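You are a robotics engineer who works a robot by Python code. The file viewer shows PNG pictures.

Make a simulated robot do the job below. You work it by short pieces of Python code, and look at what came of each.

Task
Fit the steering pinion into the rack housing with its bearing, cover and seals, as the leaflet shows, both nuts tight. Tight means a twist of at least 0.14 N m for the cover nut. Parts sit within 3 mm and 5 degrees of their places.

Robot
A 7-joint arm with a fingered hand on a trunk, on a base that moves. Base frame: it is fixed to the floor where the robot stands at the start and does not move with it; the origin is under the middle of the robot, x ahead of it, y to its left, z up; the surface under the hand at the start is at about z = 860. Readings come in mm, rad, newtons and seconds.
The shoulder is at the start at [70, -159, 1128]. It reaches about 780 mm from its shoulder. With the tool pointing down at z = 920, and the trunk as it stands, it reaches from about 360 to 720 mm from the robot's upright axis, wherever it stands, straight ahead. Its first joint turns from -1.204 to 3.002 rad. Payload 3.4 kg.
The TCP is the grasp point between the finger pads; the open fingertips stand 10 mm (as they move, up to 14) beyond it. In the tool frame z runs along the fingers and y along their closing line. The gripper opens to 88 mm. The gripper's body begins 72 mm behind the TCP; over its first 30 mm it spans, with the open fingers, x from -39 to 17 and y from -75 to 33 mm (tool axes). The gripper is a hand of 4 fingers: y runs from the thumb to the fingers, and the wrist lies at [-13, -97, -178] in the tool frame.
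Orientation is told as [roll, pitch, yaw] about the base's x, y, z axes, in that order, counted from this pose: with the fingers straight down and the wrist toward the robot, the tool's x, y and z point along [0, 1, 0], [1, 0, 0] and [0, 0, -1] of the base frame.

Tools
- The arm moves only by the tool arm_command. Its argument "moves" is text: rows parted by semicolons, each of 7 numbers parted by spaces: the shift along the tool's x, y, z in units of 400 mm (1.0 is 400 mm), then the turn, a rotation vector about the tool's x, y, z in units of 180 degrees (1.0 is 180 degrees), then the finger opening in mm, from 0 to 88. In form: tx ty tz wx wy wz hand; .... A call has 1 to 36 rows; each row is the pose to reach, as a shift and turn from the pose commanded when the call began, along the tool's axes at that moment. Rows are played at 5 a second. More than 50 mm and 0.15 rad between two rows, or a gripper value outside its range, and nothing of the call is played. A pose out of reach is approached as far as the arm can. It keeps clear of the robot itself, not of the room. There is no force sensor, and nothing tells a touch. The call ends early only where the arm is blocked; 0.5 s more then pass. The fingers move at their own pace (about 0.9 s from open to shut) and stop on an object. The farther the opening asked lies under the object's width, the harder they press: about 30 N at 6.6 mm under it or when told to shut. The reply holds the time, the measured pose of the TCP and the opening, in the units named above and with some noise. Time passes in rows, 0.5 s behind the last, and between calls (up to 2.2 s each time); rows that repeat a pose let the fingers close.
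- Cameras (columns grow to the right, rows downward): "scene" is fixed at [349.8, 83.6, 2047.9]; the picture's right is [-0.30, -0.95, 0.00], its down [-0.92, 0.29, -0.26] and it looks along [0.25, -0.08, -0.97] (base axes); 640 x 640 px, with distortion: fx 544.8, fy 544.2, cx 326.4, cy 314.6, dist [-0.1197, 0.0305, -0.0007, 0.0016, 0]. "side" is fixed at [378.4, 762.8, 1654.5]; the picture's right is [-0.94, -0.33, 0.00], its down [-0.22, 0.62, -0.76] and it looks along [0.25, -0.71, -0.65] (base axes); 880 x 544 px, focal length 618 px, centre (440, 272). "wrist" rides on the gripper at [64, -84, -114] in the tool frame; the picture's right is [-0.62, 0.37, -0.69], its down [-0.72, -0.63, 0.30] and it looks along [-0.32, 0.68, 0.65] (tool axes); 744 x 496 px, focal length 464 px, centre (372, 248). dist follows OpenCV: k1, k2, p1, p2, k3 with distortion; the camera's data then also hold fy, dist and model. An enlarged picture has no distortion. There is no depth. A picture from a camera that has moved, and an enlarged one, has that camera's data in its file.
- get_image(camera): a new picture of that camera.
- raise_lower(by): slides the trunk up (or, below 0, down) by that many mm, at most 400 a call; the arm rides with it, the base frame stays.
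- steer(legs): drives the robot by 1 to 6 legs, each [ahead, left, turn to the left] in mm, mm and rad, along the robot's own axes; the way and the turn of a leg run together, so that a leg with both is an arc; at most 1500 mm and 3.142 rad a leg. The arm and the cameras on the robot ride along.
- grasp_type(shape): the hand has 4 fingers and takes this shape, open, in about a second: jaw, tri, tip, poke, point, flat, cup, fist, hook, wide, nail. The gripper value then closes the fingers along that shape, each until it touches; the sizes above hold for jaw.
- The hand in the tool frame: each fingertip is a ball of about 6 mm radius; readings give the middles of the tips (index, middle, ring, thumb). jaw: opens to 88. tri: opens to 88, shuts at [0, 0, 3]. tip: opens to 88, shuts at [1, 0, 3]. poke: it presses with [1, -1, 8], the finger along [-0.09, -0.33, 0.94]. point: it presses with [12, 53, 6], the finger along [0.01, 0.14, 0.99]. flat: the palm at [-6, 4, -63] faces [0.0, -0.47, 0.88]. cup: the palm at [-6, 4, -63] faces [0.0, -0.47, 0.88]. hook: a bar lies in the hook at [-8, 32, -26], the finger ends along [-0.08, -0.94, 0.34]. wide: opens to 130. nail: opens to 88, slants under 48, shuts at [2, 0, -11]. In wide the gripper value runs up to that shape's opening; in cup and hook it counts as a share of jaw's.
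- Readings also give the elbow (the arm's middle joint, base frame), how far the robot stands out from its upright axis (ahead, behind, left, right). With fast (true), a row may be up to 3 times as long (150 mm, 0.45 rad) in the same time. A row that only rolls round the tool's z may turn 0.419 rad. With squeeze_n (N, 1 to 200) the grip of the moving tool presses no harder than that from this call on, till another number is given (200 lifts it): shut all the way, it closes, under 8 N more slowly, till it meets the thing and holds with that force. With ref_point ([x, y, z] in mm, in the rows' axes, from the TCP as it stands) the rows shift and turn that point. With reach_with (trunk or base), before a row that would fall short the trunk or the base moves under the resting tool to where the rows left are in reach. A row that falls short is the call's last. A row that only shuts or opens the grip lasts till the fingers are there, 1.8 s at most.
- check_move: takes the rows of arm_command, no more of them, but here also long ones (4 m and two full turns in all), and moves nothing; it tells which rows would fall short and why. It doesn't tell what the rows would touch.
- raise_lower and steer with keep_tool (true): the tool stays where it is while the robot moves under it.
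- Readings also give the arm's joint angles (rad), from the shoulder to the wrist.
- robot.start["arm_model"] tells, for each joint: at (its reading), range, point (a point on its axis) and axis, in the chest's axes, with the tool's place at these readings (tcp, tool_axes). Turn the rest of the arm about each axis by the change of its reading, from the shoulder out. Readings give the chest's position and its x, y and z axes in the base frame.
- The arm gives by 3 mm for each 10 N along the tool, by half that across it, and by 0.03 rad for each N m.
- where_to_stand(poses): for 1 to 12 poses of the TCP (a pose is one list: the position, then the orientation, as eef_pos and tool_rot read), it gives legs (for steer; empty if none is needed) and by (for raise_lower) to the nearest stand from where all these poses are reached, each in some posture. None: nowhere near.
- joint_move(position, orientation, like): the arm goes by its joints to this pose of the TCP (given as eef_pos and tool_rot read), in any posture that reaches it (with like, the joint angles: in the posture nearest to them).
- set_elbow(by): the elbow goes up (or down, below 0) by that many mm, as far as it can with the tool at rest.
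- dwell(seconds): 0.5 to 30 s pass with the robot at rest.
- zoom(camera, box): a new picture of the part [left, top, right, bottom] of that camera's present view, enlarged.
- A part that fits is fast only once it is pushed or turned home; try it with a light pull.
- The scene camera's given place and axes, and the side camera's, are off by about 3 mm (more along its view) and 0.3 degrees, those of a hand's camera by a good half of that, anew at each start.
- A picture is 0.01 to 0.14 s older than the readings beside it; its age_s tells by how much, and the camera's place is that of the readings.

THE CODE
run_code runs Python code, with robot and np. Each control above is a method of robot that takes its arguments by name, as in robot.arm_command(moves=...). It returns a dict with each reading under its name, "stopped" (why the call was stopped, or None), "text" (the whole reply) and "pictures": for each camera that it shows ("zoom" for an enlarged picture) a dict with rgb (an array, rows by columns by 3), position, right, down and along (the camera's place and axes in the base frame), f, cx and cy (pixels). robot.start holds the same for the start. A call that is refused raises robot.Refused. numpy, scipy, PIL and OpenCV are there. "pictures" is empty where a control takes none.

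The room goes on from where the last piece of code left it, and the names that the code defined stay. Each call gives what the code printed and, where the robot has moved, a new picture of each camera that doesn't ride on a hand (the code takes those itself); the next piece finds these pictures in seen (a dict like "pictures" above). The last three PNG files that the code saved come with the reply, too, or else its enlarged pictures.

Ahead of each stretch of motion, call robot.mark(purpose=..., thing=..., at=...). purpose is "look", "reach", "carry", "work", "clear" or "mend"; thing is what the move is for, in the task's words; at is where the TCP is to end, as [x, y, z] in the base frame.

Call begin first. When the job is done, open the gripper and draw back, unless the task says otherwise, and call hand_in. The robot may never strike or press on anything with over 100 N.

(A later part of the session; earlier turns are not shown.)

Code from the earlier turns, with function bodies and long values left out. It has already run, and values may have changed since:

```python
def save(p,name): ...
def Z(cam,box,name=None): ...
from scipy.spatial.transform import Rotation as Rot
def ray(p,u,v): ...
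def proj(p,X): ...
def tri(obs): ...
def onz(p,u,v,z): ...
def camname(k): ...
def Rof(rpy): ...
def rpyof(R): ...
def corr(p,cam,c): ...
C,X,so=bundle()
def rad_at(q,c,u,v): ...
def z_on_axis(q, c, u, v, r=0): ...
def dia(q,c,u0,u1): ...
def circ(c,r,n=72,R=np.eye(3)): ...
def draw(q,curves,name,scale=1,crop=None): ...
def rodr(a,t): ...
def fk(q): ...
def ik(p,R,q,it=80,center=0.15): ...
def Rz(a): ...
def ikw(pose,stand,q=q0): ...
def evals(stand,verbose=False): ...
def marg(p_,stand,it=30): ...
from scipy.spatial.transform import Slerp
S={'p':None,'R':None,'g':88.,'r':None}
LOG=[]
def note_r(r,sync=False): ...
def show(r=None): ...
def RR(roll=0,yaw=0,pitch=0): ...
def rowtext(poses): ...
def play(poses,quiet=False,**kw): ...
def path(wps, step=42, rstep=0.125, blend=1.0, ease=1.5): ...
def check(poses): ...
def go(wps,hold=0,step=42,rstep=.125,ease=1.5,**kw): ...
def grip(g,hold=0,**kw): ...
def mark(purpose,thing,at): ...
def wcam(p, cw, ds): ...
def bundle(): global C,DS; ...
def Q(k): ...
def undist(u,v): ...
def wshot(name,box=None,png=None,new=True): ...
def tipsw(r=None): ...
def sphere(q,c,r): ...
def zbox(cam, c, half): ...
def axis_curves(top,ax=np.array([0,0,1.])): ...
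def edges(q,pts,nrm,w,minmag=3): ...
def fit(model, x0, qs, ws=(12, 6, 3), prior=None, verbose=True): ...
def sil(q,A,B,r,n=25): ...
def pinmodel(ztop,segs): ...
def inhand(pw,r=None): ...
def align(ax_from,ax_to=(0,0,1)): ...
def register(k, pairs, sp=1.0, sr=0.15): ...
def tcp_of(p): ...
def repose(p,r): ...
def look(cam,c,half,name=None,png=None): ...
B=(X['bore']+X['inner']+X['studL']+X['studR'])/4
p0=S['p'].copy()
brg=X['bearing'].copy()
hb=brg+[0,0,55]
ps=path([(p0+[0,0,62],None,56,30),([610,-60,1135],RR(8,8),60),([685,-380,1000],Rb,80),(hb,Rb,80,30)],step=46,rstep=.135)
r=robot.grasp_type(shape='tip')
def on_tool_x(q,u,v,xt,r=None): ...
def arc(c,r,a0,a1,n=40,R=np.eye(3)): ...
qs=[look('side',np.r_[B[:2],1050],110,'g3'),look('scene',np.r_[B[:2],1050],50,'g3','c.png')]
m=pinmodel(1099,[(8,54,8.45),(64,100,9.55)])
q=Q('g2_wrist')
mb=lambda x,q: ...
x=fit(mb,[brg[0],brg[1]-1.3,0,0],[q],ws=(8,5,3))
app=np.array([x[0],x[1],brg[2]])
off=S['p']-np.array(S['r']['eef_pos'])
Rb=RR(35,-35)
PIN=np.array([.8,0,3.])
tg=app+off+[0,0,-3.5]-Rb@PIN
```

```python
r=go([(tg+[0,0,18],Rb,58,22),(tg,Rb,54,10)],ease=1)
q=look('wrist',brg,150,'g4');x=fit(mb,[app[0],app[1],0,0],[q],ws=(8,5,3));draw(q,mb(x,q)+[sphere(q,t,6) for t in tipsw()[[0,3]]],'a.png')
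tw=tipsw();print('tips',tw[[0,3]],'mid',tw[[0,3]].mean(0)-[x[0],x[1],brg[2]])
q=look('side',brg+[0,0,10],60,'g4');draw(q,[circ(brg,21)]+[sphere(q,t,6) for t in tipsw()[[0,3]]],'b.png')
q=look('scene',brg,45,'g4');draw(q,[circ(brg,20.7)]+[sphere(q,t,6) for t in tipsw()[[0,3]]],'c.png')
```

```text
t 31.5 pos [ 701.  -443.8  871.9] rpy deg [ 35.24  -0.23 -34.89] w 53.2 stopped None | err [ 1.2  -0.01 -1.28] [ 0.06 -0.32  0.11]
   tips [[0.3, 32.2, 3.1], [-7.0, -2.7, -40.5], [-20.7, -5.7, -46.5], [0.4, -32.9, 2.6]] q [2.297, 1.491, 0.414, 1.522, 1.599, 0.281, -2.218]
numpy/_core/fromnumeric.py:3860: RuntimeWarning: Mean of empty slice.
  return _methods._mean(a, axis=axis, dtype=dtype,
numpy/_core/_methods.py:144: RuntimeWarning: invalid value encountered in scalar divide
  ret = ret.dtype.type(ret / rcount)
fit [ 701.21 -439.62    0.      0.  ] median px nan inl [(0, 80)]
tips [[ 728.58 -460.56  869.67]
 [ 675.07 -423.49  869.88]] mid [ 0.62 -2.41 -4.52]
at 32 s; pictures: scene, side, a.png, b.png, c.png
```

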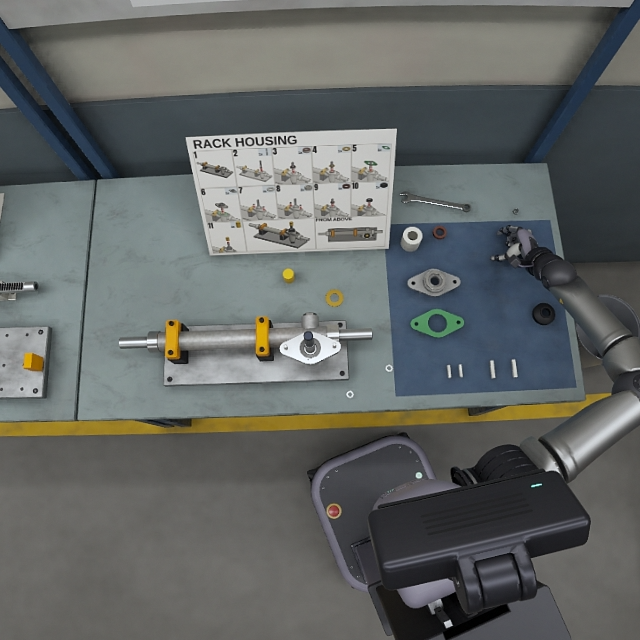

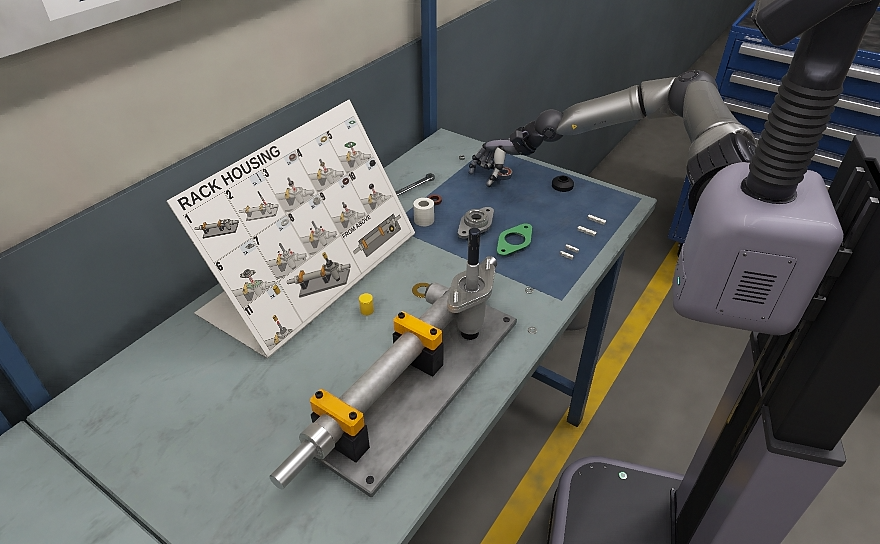

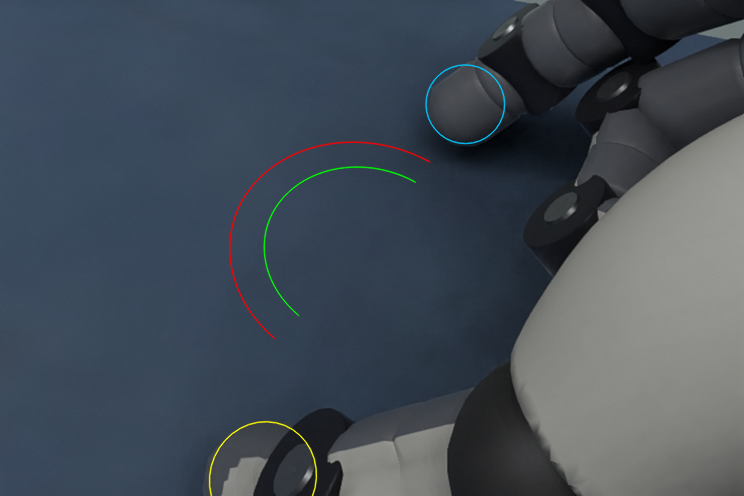

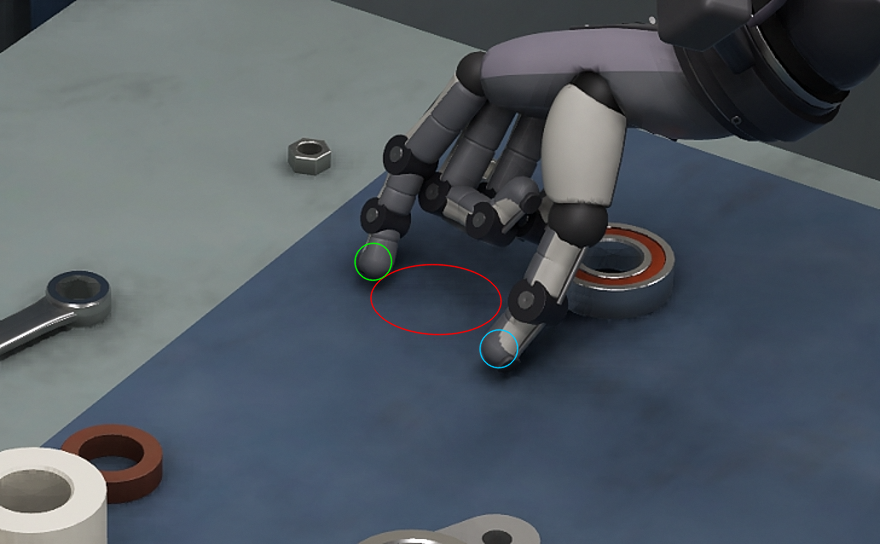

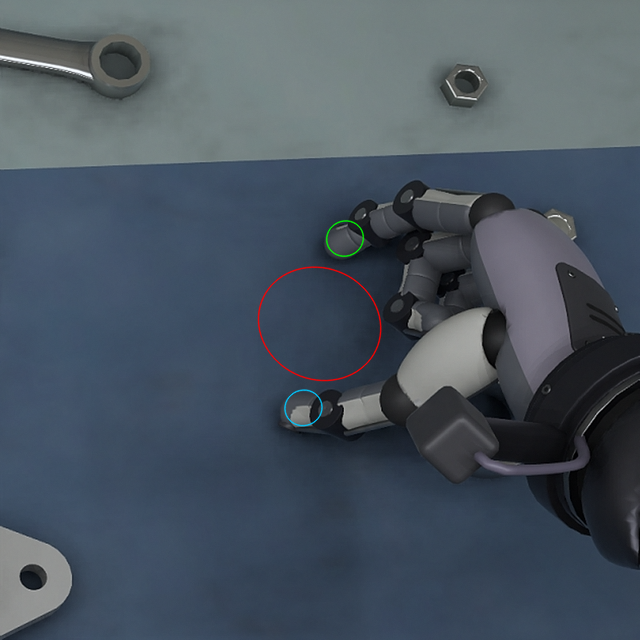

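```python
q=Q('g4_side');nb=onz(q,616,257,brg[2]);print('bearing now',nb,'moved',nb-brg,'in tool',inhand(nb))
print(S['r']['text']);print(LOG[-2]['text'])
keep=dict(S);S['p']=hb.copy();S['R']=RR(30,-35);S['g']=88
pp=path([(tg+[0,0,18],Rb,58,22),(tg,Rb,54,10)],ease=1);print(rowtext(pp).replace(';','\n'))
for p_,R_,g_ in pp: print(p_,np.degrees(rpyof(R_)),g_)
S.update(keep)
look('side',nb,55,'g5','a.png');look('scene',nb,70,'g5','b.png');look('wrist',nb,372,'g5','c.png')
```

```text
bearing now [ 652.37 -482.46  874.29] moved [-48.28 -44.13   0.  ] in tool [-47.2  -17.76 -36.36]
t: 31.5
eef_pos: [701.0, -443.8, 871.9]
tool_rot: [0.615, -0.004, -0.609]
gripper_width: 53.2
shape: tip
fingertips: [[0.3, 32.2, 3.1], [-7.0, -2.7, -40.5], [-20.7, -5.7, -46.5], [0.4, -32.9, 2.6]]
joint angles: [2.297, 1.491, 0.414, 1.522, 1.599, 0.281, -2.218]
elbow: [287.8, -464.8, 1129.9]
joints allow a turn about the tool's z of: [1.92, 0.0]
trunk travel left (down, up): [-750.0, 90.0]
robot x, y, heading: [141.7, -44.3, 0.077]
stands out: [562.0, 258.0, 262.0, 520.0]
chest position: [141.3, -42.4, 1128.0]
chest axes: [[0.9969, 0.0785, -0.0002], [-0.0785, 0.9969, 0.002], [0.0003, -0.002, 1.0]]
t: 29.9
eef_pos: [700.7, -436.1, 928.9]
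tool_rot: [0.529, 0.0, -0.609]
gripper_width: 84.5
shape: tip
fingertips: [[0.2, 49.4, 2.4], [-7.4, -1.9, -34.8], [-20.0, -6.1, -47.2], [0.9, -49.9, 1.1]]
joint angles: [2.45, 1.574, 0.534, 1.618, 1.375, 0.616, -2.121]
elbow: [273.8, -468.4, 1121.4]
trunk travel left (down, up): [-750.0, 90.0]
robot x, y, heading: [141.7, -44.3, 0.077]
stands out: [575.0, 258.0, 262.0, 511.0]
chest position: [141.3, -42.4, 1128.0]
chest axes: [[0.9969, 0.0785, -0.0002], [-0.0785, 0.9969, 0.002], [0.0003, -0.0019, 1.0]]
-0.013842 0.001442 0.018090 0.000000 0.006585 -0.000000 80.89
 -0.043970 0.004576 0.057481 0.000000 0.020901 0.000000 65.42
 -0.064374 0.006080 0.086683 0.000000 0.027770 0.000000 56.94
 -0.075699 0.006082 0.106292 0.000000 0.027778 0.000000 54.92
 -0.080887 0.006082 0.115277 0.000000 0.027778 -0.000000 54.00
[ 700.45 -439.62  920.26] [ 31.19   0.   -35.  ] 80.88780451781938
[ 700.01 -442.44  900.58] [ 33.76   0.   -35.  ] 65.4205125444976
[ 699.8  -443.79  886.39] [ 35.   0. -35.] 56.94109242149636
[ 699.8  -443.79  877.33] [ 35.   0. -35.] 54.92218036091699
[ 699.8  -443.79  873.18] [ 35.   0. -35.] 54
at 32 s; pictures: a.png, b.png, c.png
```

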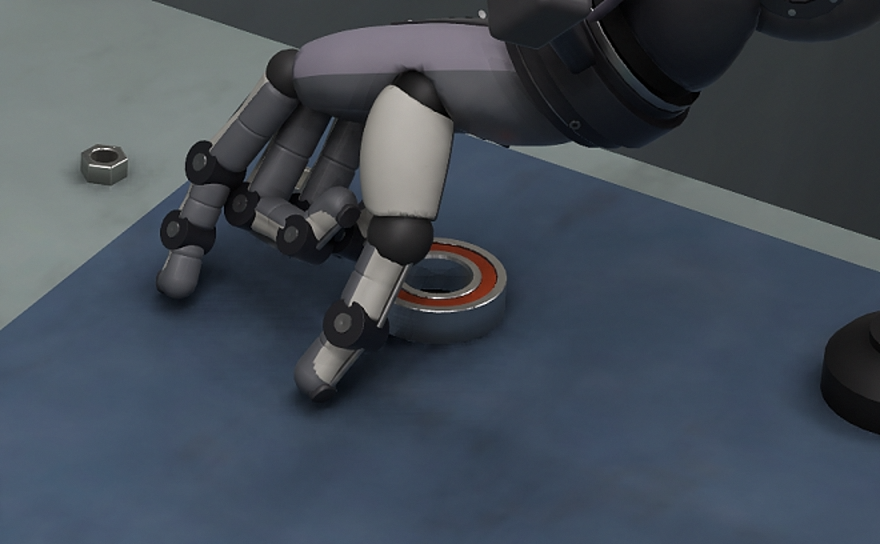

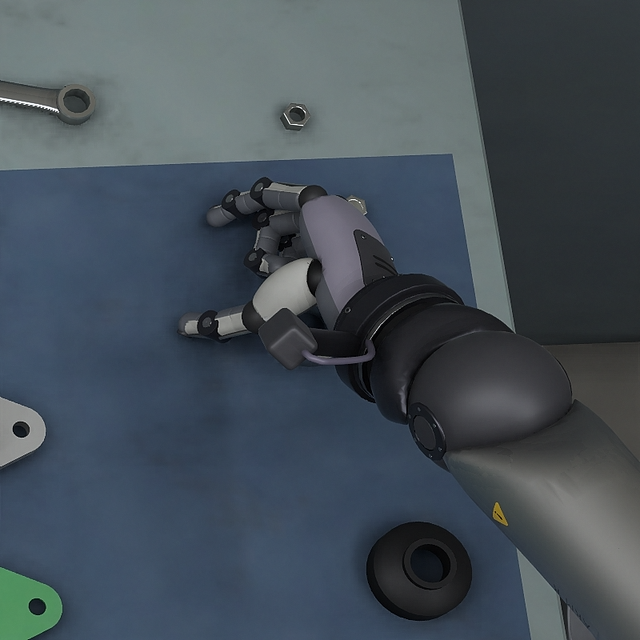

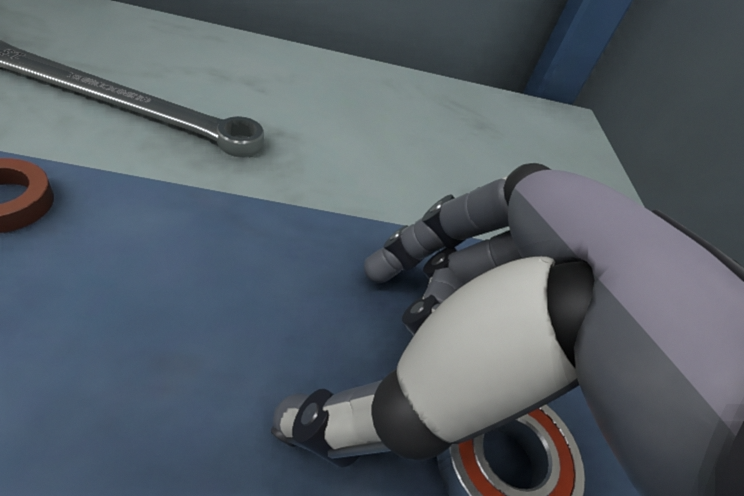

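```python
def path(wps,step=42,rstep=.125,blend=1.0,ease=1.5):
    # wps: (p,R or None,g or None[,step]); the opening changes in one step at the start of its stretch
    from scipy.ndimage import uniform_filter1d
    Ps=[S['p']];Rs=[S['R']];Gs=[S['g']];T=[0.]
    for w in wps:
        p=np.array(w[0],float);R=w[1] if w[1] is not None else Rs[-1];g=w[2] if w[2] is not None else Gs[-1];st=w[3] if len(w)>3 else step
        T.append(T[-1]+max(np.linalg.norm(p-Ps[-1])/st,Rot.from_matrix(Rs[-1].T@R).magnitude()/rstep,.05));Ps.append(p);Rs.append(R);Gs.append(g)
    T=np.array(T);dt=.02;half=max(blend,ease)/2
    tt=np.arange(-half-1,T[-1]+half+1,dt);tc=np.clip(tt,0,T[-1])
    Pd=np.stack([np.interp(tc,T,np.array(Ps)[:,i]) for i in range(3)],1)
    Wd=(Rot.from_matrix(Rs[0]).inv()*Slerp(T,Rot.from_matrix(np.array(Rs)))(tc)).as_rotvec()
    D=uniform_filter1d(np.c_[Pd,Wd],int(2*half/dt)|1,axis=0,mode='nearest')
    n=max(1,int(np.ceil(T[-1]+2*half-.3)));ts=np.linspace(-half,T[-1]+half,n+1)[1:]
    out=[]
    for t in ts:
        d=np.array([np.interp(t,tt,D[:,i]) for i in range(6)]);g=Gs[int(np.clip(np.searchsorted(T,t-.5),1,len(T)-1))]
        out.append((d[:3],Rs[0]@Rot.from_rotvec(d[3:6]).as_matrix(),float(g)))
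    out[-1]=(Ps[-1],Rs[-1],Gs[-1])
    return out
STAND=[141.8,-42,.078,0]
def qfor(p,R,q=None,center=0.):
    q=np.array(S['r']['joint angles']) if q is None else q
    Rb_=Rz(STAND[2]);qq,e,ps=ik(Rb_.T@(np.array(p)-[STAND[0],STAND[1],1127.5+STAND[3]]),Rb_.T@R,q,it=40,center=center);return qq,round(e,1)
for t in (30,35):
    for y in (-35,-45,-55,-65): print(t,y,qfor(nb,RR(t,y)))
q=Q('g5_wrist');draw(q,[circ(nb,17.9),circ(nb,13.2)],'a.png')
```

```text
30 -35 (array([ 2.48,  1.83,  0.54,  1.59,  1.38,  0.63, -2.41]), np.float64(0.0))
30 -45 (array([ 2.47,  1.86,  0.55,  1.68,  1.06,  0.68, -2.  ]), np.float64(0.0))
30 -55 (array([ 2.45,  1.84,  0.54,  1.76,  0.82,  0.77, -1.63]), np.float64(0.0))
30 -65 (array([ 2.45,  1.79,  0.49,  1.81,  0.66,  0.89, -1.31]), np.float64(0.0))
35 -35 (array([ 2.43,  1.84,  0.56,  1.56,  1.54,  0.56, -2.5 ]), np.float64(0.0))
35 -45 (array([ 2.47,  1.91,  0.56,  1.67,  1.12,  0.62, -2.05]), np.float64(0.0))
35 -55 (array([ 2.44,  1.9 ,  0.56,  1.76,  0.82,  0.69, -1.64]), np.float64(0.0))
35 -65 (array([ 2.46,  1.87,  0.5 ,  1.82,  0.61,  0.83, -1.3 ]), np.float64(0.0))
at 32 s; pictures: a.png
```

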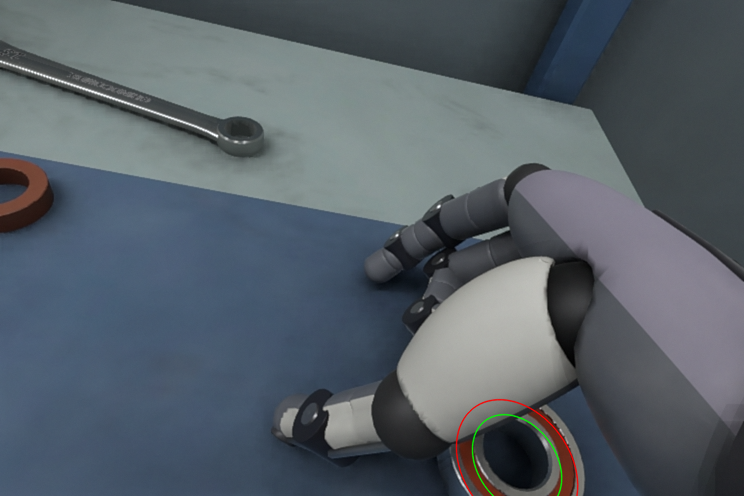

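```python
Rb=RR(33,-50)
tg=nb+[0,-1,-3.5]-Rb@PIN
mark('mend','bearing',tg)
p0=S['p'].copy()
r=go([(p0+[0,0,34],None,None,16),(tg+[0,0,36],Rb,None,25),(tg+[0,0,24],Rb,None,12)],ease=1,rstep=.1)
print(r['text'])
q=look('wrist',nb,170,'g6');mb=lambda x,q:[arc([x[0],x[1],brg[2]],17.85,-50,110),arc([x[0],x[1],brg[2]],13.25,-50,110)]
x=fit(mb,nb[:2],[q],ws=(14,8,4));draw(q,mb(x,q)+[sphere(q,t,6) for t in tipsw()[[0,3]]],'a.png');app=np.array([x[0],x[1],brg[2]])
qs=[look('side',nb+[0,0,10],60,'g6'),look('scene',nb,45,'g6')]
mf=lambda x,q:[arc(x,17.85,0,200),arc(x,13.25,0,200)]
xf=fit(mf,nb,qs,ws=(8,5,3))
draw(qs[0],mf(xf,0)+[sphere(qs[0],t,6) for t in tipsw()[[0,3]]],'b.png');draw(qs[1],mf(xf,0)+[sphere(qs[1],t,6) for t in tipsw()[[0,3]]],'c.png')
```

```text
t 33.4 pos [ 651.2 -484.3  895.5] rpy deg [ 33.23  -0.23 -49.96] w 53.2 stopped None | err [ 0.59  0.65 -1.37] [-0.03 -0.32  0.04]
   tips [[0.3, 32.2, 3.1], [-7.0, -2.7, -40.5], [-20.7, -5.7, -46.5], [0.4, -32.9, 2.6]] q [2.409, 1.895, 0.668, 1.749, 0.986, 0.733, -1.868]
t: 33.4
eef_pos: [651.2, -484.3, 895.5]
tool_rot: [0.58, -0.004, -0.872]
gripper_width: 53.2
shape: tip
fingertips: [[0.3, 32.2, 3.1], [-7.0, -2.7, -40.5], [-20.7, -5.7, -46.5], [0.4, -32.9, 2.6]]
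joint angles: [2.409, 1.895, 0.668, 1.749, 0.986, 0.733, -1.868]
elbow: [211.8, -464.9, 1057.7]
joints allow a turn about the tool's z of: [2.443, -0.349]
trunk travel left (down, up): [-750.0, 90.0]
robot x, y, heading: [141.7, -44.3, 0.077]
stands out: [503.0, 258.0, 262.0, 548.0]
chest position: [141.1, -42.4, 1128.0]
chest axes: [[0.9969, 0.0785, 0.0], [-0.0785, 0.9969, 0.002], [0.0002, -0.002, 1.0]]
fit [ 653.6  -484.15] median px 0.46 inl [(80, 80)]
fit [ 654.24 -482.67  873.75] median px 0.47 inl [(74, 80), (77, 80)]
at 33 s; pictures: scene, side, a.png, b.png, c.png
```

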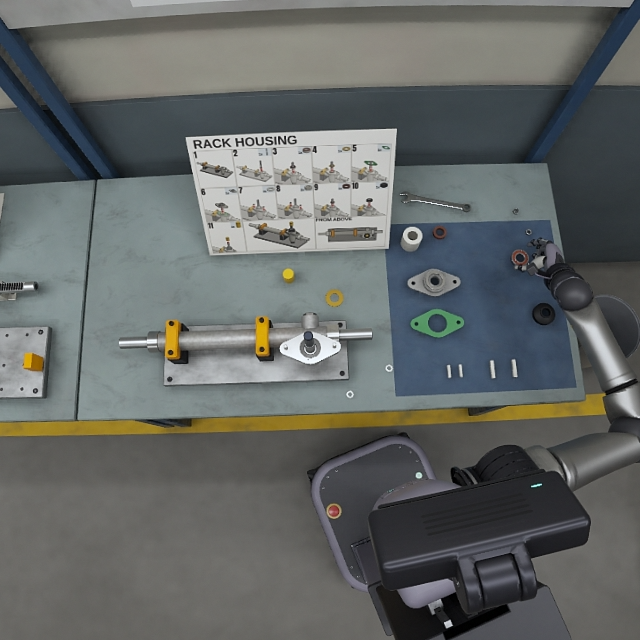

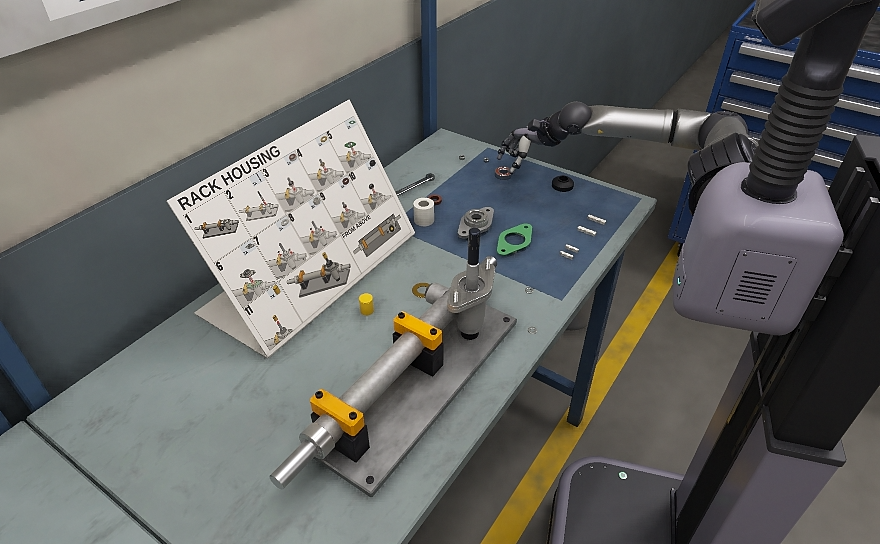

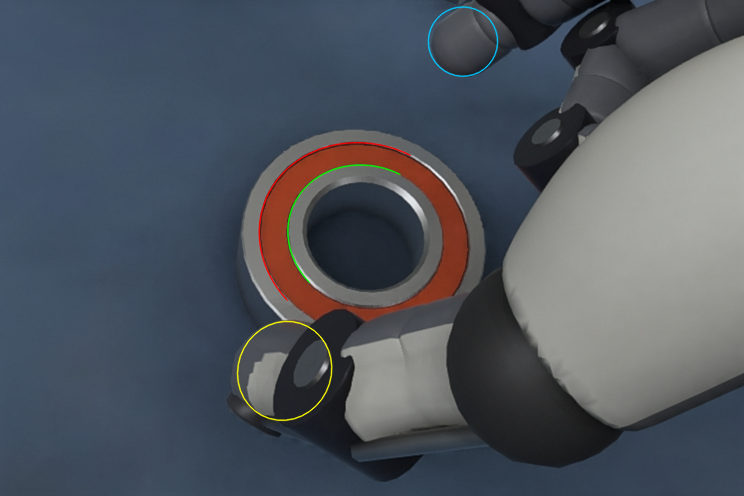

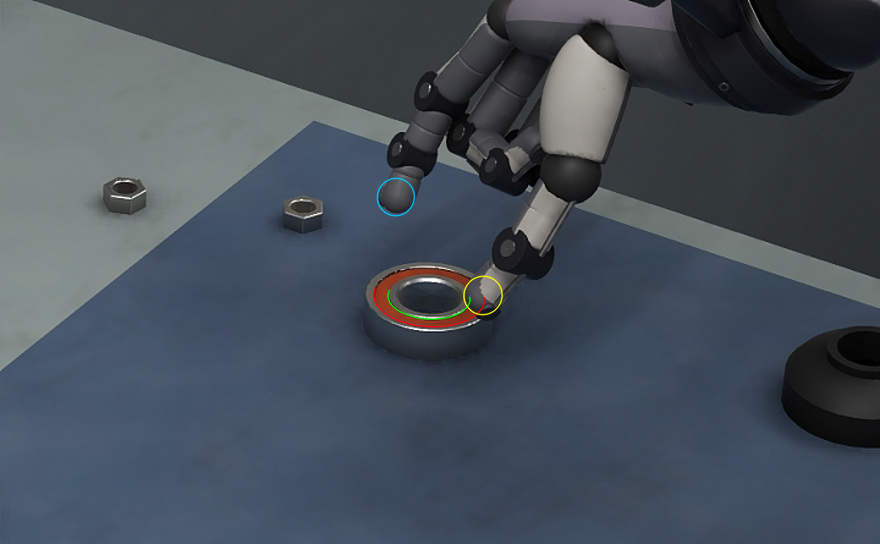

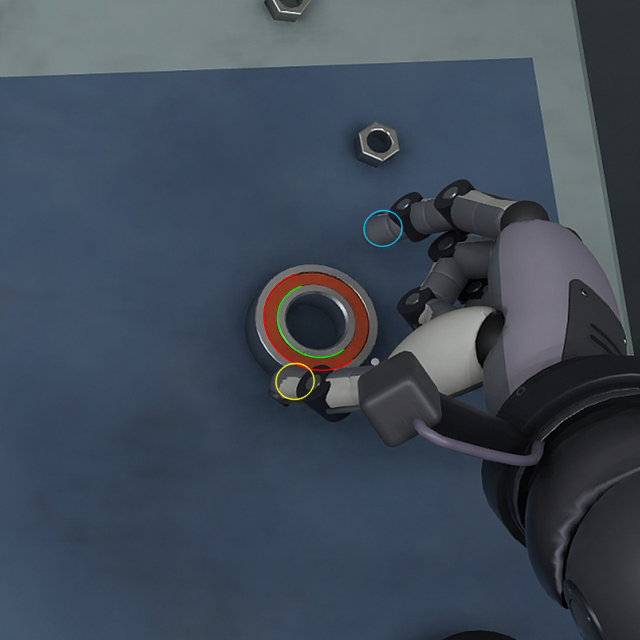

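```python
mid=tipsw()[[0,3]].mean(0);d=app+[0,0,-3.6]-mid;print(d)
r=go([(S['p']+d*[1,1,.4],None,None,9),(S['p']+d,None,None,7)],ease=1)
q=look('wrist',nb,170,'g7')
x=fit(mb,app[:2],[q],ws=(14,8,4));draw(q,mb(x,q)+[sphere(q,t,6) for t in tipsw()[[0,3]]],'a.png');app=np.array([x[0],x[1],brg[2]])
print('mid-bearing',tipsw()[[0,3]].mean(0)-app)
q=look('side',nb+[0,0,10],60,'g7','b.png')
```

```text
[  1.2   -1.31 -22.62]
t 34.5 pos [ 652.4 -483.7  872.6] rpy deg [ 33.23  -0.23 -49.96] w 53.2 stopped None | err [ 0.6   2.55 -1.66] [-0.03 -0.32  0.04]
   tips [[0.3, 32.2, 3.1], [-7.0, -2.7, -40.5], [-20.7, -5.7, -46.5], [0.4, -32.9, 2.6]] q [2.414, 1.871, 0.581, 1.71, 0.96, 0.649, -1.824]
fit [ 652.4  -481.78] median px 0.45 inl [(80, 80)]
mid-bearing [ 1.2  -0.46 -3.88]
at 35 s; pictures: scene, side, a.png, b.png
```

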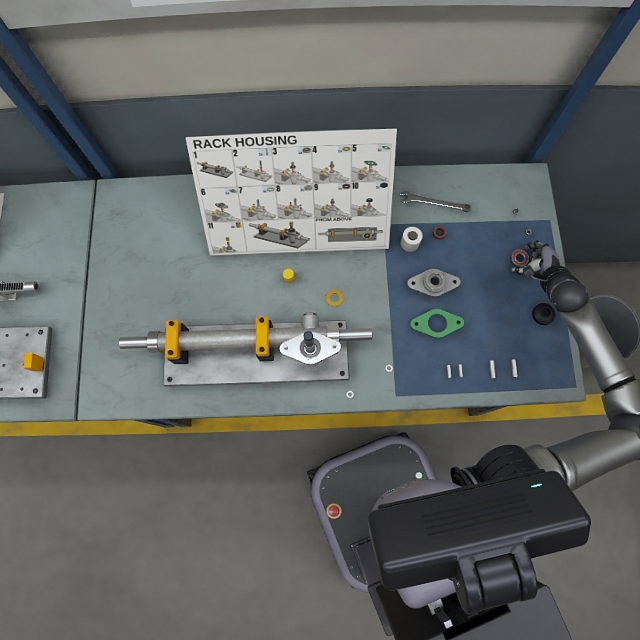

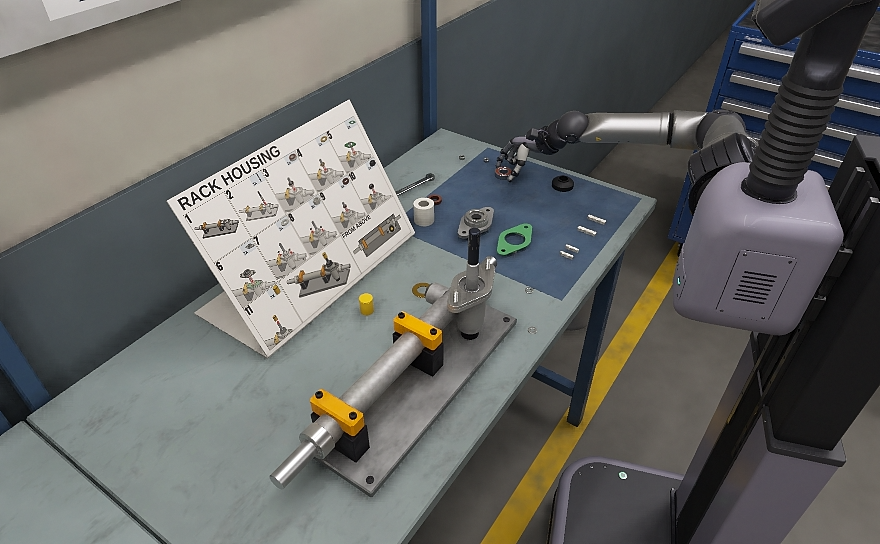

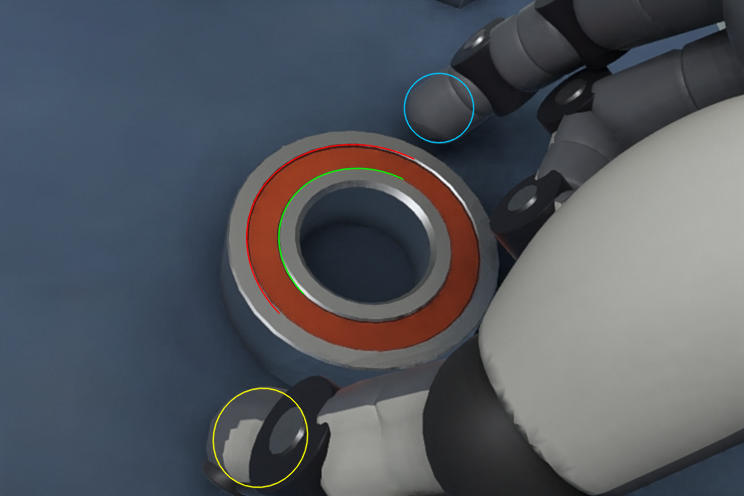

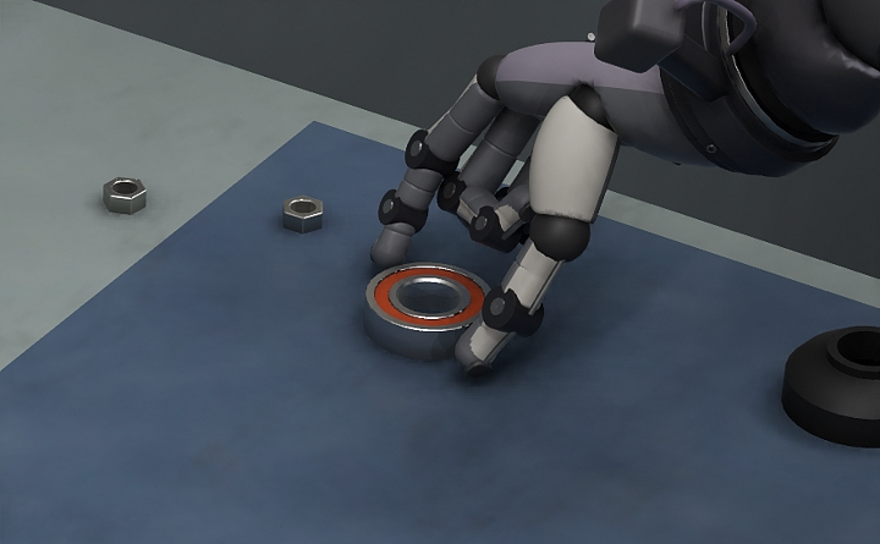

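```python
r=grip(0,squeeze_n=10)
q=look('wrist',nb,170,'g8')
x=fit(mb,app[:2],[q],ws=(14,8,4));draw(q,mb(x,q)+[sphere(q,t,6) for t in tipsw()[[0,3]]],'a.png');app=np.array([x[0],x[1],brg[2]])
print('mid-bearing',tipsw()[[0,3]].mean(0)-app)
q=look('side',nb+[0,0,10],60,'g8','b.png')
```

```text
t 36.2 pos [ 652.2 -483.7  872.4] rpy deg [ 33.23  -0.23 -49.96] w 35.3 stopped None | err [ 0.4   2.55 -1.86] [-0.03 -0.32  0.04]
   tips [[-0.1, 23.0, 2.7], [-7.1, -2.9, -44.6], [-21.4, -6.0, -50.3], [-0.4, -26.2, 2.0]] q [2.414, 1.871, 0.581, 1.71, 0.958, 0.649, -1.824]
fit [ 651.22 -480.79] median px 0.5 inl [(80, 80)]
mid-bearing [ 0.79 -1.   -4.  ]
at 36 s; pictures: scene, side, a.png, b.png
```

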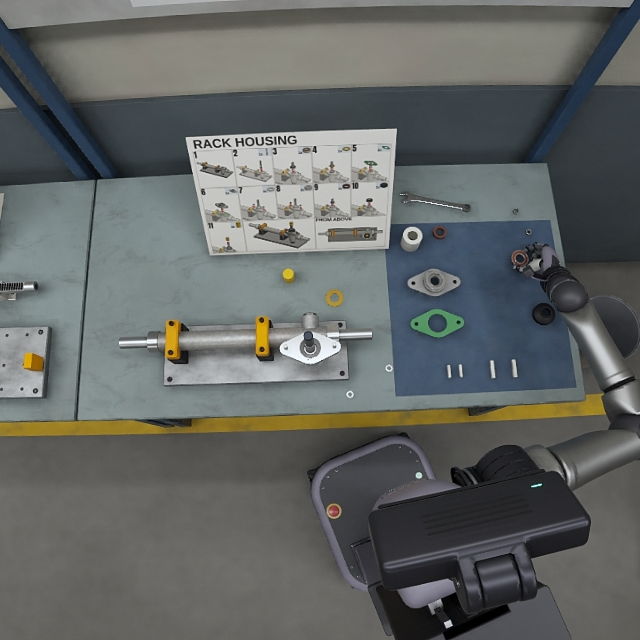

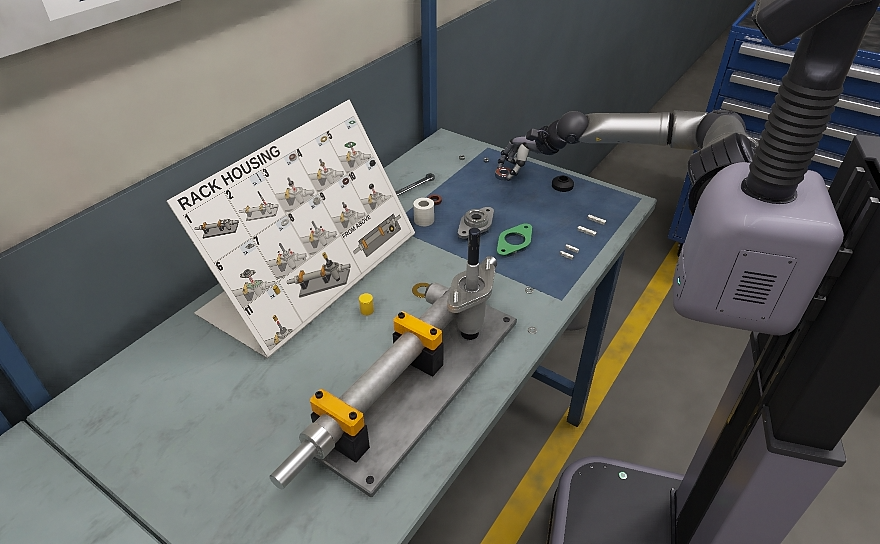

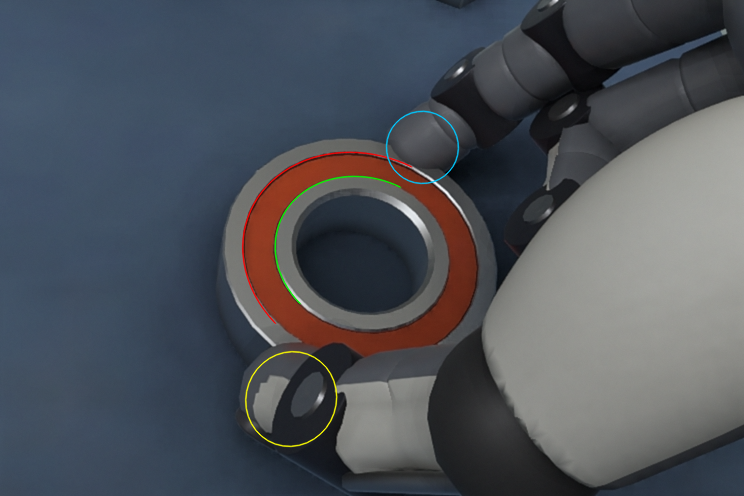

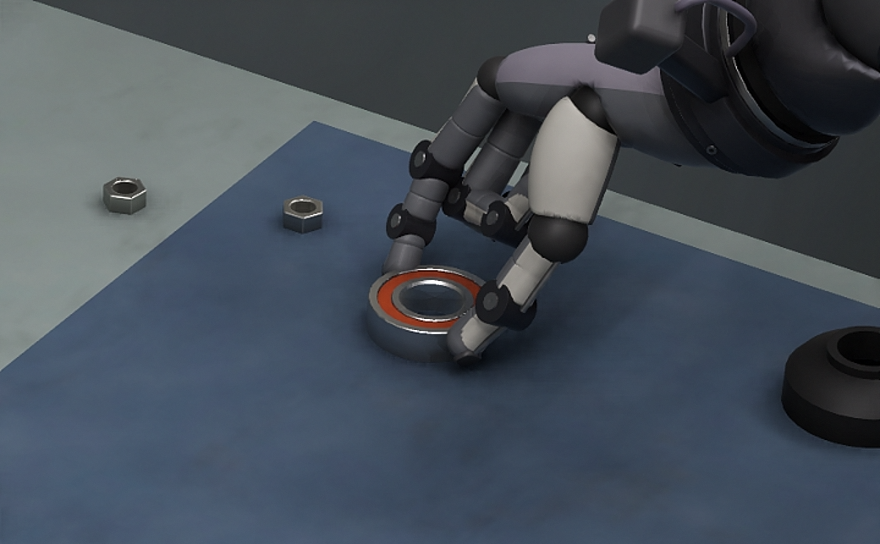

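```python
PART=inhand(app)     # top centre of the bearing in the tool frame
SH=np.array([572.1,50.6,1099.])   # pinion top
Rh=RR(33,20)
h=SH+[0,0,12+9]-Rh@PART
mark('carry','bearing',np.r_[B[:2],997]-Rh@PART)
p0=S['p'].copy()
ps=path([(p0+[0,0,45],None,None,18),([620,-200,1110],RR(33,-15),None),(h+[4,-25,22],Rh,None),(h+[0,0,12],Rh,None,18),(h,Rh,None,10)],step=44,ease=1.5)
check(ps);r=play(ps)
def ring_frame(x):
    return align((0,0,1),(x[3]/100,x[4]/100,1))
def c_now(): return np.array(S['r']['eef_pos'])+Rof(S['r']['tool_rot'])@PART
c=c_now()
qs=[look('wrist',c-[0,0,15],200,'h1','a.png'),look('side',c-[0,0,15],60,'h1','b.png'),look('scene',c,45,'h1','c.png')]
```

```text
every row is in reach
fingertips at the last pose, as now bent (base frame): [[595.0, 60.0, 1115.0], [582.0, 21.0, 1151.0], [584.0, 6.0, 1148.0], [550.0, 43.0, 1115.0]]
t 40.7 pos [ 575.    51.2 1116.8] rpy deg [33.12 -0.11 19.82] w 35.3 stopped None | err [-0.17  0.68 -1.3 ] [ 0.15 -0.07 -0.18]
   tips [[-0.1, 23.0, 2.7], [-7.1, -2.4, -49.8], [-20.5, -4.0, -54.4], [1.1, -25.3, 2.5]] q [2.347, 0.756, 1.164, 2.066, 1.798, 0.672, -1.874]
at 41 s; pictures: scene, side, a.png, b.png, c.png
```

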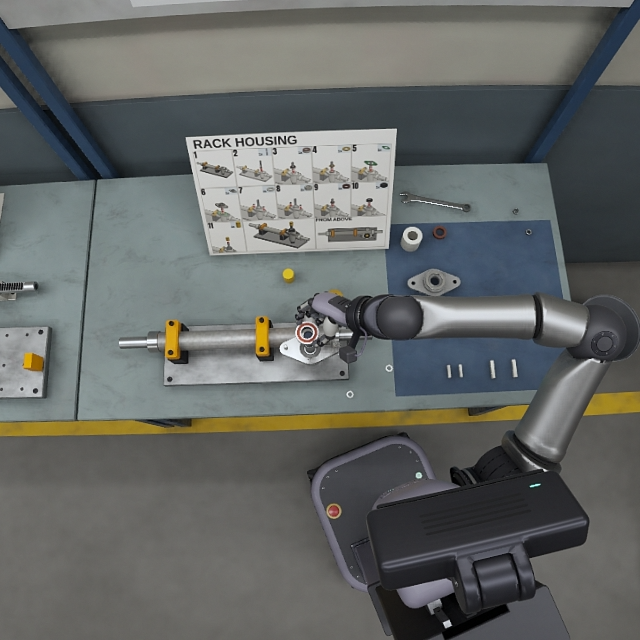

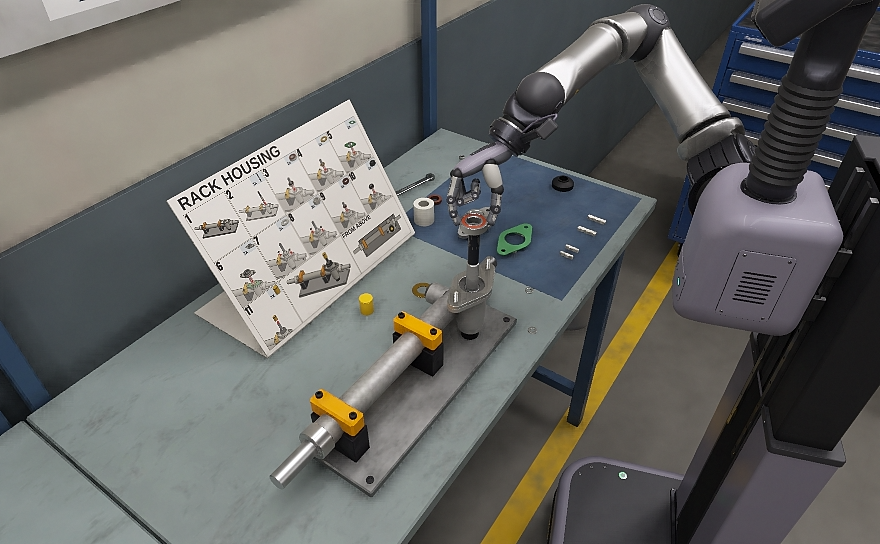

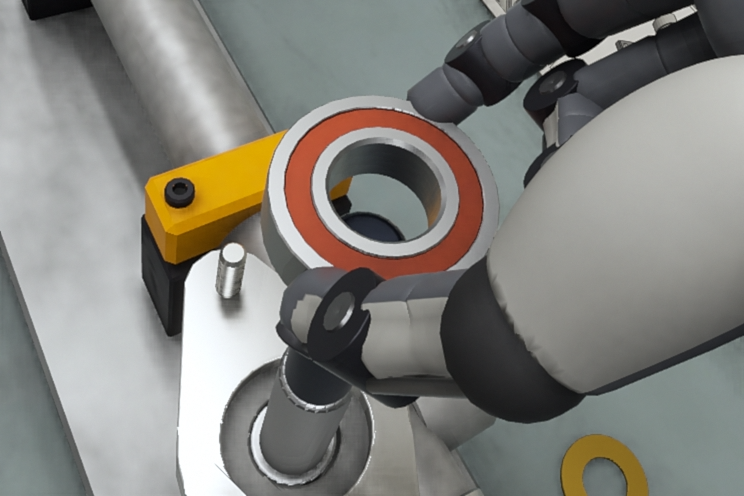

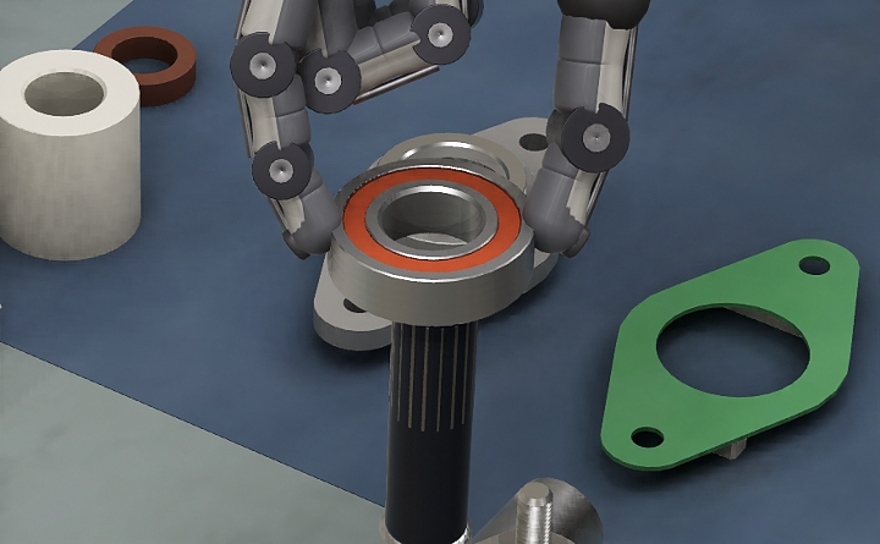

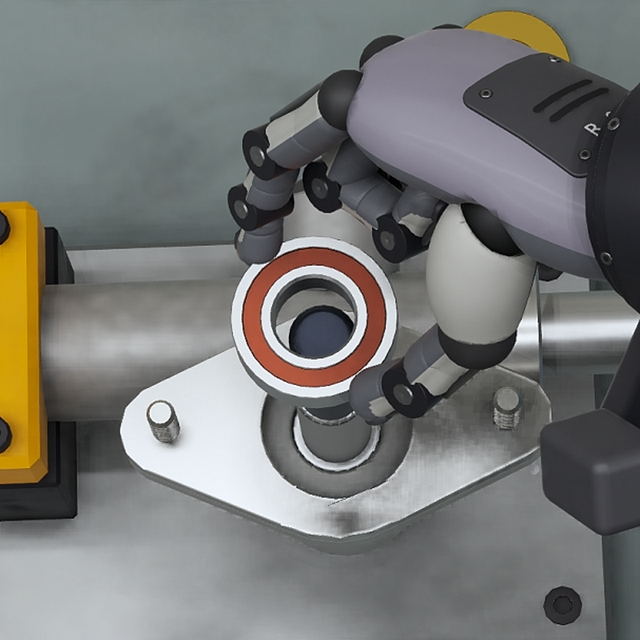

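```python
def ringm(radii,a0=0,a1=360):
    return lambda x,q:[arc(x[:3]-ring_frame(x)[:,2]*(r_[1] if isinstance(r_,tuple) else 0),(r_[0] if isinstance(r_,tuple) else r_),a0,a1,60,ring_frame(x)) for r_ in radii]
mr=ringm([17.85,13.25])
c0,_=tri([(qs[1],432,219),(qs[2],314.5,316)])
xb=fit(mr,np.r_[c0,0,0],qs[1:],ws=(8,5,3));draw(qs[1],mr(xb,0),'a.png');draw(qs[2],mr(xb,0),'b.png')
xw=fit(mr,np.r_[c,xb[3:]],qs[:1],ws=(14,8,4));print('wrist only',xw, 'pred',c)
# pinion top from the earlier clear pictures
q1,q2=Q('g3_scene'),Q('g3_side')
draw(q2,[circ(SH-[0,0,1.5],8.5),SH],'c.png',scale=3,crop=[340,90,560,260])
print(proj(q1,SH-[0,0,1]),onz(q1,317,286,1098.3))
```

```text
fit [ 573.44   51.93 1116.84    0.      0.  ] median px 0.5 inl [(120, 120), (120, 120)]
fit [ 574.25   53.23 1115.26    0.      0.  ] median px 0.46 inl [(116, 120)]
wrist only [ 574.25   53.23 1115.26    0.      0.  ] pred [ 571.93   51.29 1118.69]
[316.82 284.19] [ 571.52   50.72 1098.3 ]
at 41 s; pictures: a.png, b.png, c.png
```

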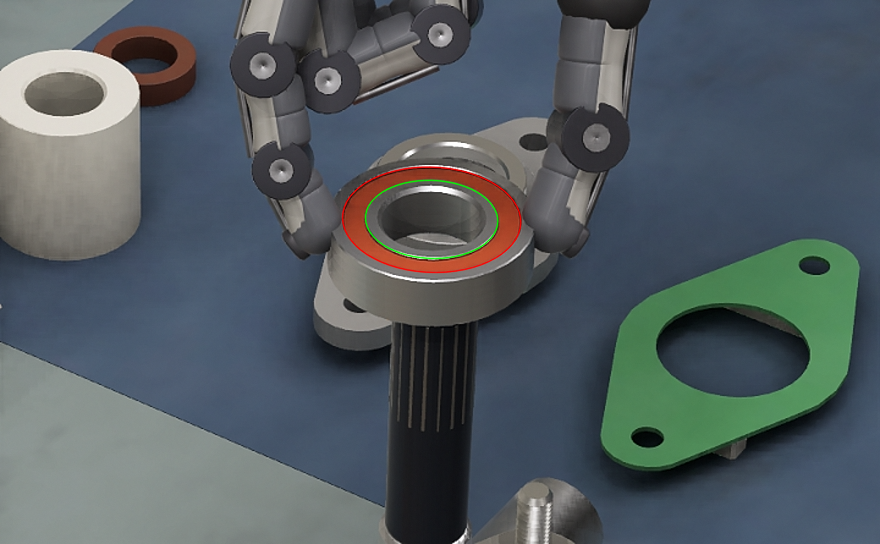

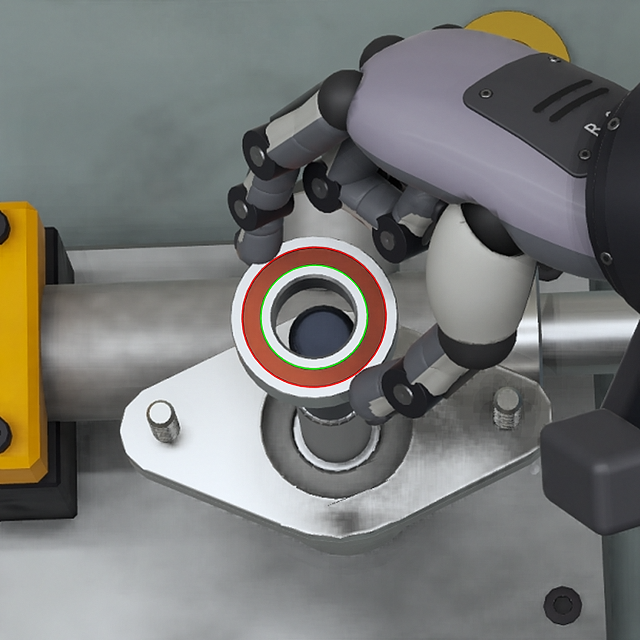

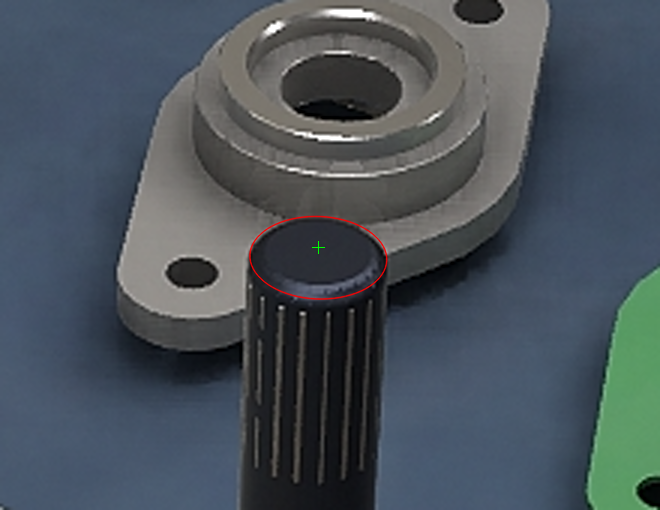

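```python
def ring_frame(x): return Rot.from_rotvec([-x[4]/100,x[3]/100,0]).as_matrix()
xb=fit(mr,xb,qs[1:],ws=(5,3))
xw=fit(mr,np.r_[c,0,0],qs[:1],ws=(14,8,4));print('wrist only',xw)
SH=np.array([571.8,50.7,1098.5])
```

```text
fit [ 573.44   51.92 1116.84    0.83    1.02] median px 0.49 inl [(120, 120), (120, 120)]
fit [ 573.65   52.98 1116.29    1.82    1.79] median px 0.42 inl [(116, 120)]
wrist only [ 573.65   52.98 1116.29    1.82    1.79]
at 41 s; pictures: none, as the robot has not moved
```

```python
def retarget(c,tilt,goal,R=None,dyaw=0):
    # command that brings the part (centre c, tilt) level to goal
    Rd=Rz(np.radians(dyaw))@ring_frame([0,0,0,tilt[0],tilt[1]]).T
    arm=np.array(S['r']['eef_pos'])-c
    return S['p']+(np.array(goal)+Rd@arm)-(c+arm),Rd@S['R']
p1,R1=retarget(xb[:3],(1.2,1.3),[571.9,50.6,1112])
r=go([(p1,R1,None,5),(p1-[0,0,56],R1,None,14)],ease=1)
c=np.array([572,50.6,1056.])
qs=[look('wrist',c-[0,0,15],200,'h2','c.png'),look('side',c-[0,0,15],60,'h2'),look('scene',c,45,'h2')]
xb=fit(mr,np.r_[c,0,0],qs[1:],ws=(10,5,3));draw(qs[1],mr(xb,0),'a.png');draw(qs[2],mr(xb,0),'b.png')
```

```text
t 42.3 pos [ 573.    49.8 1056.1] rpy deg [33.29 -0.74 19.94] w 35.3 stopped None | err [-0.63  0.61 -1.17] [-0.22  0.09 -0.06]
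   tips [[-0.1, 23.0, 2.7], [-7.1, -2.4, -49.8], [-20.5, -4.0, -54.4], [1.1, -25.3, 2.5]] q [2.306, 0.747, 1.025, 2.161, 1.524, 0.522, -1.682]
fit [ 571.99   50.88 1056.64   -0.99    1.03] median px 0.51 inl [(105, 120), (109, 120)]
at 42 s; pictures: scene, side, c.png, a.png, b.png
```

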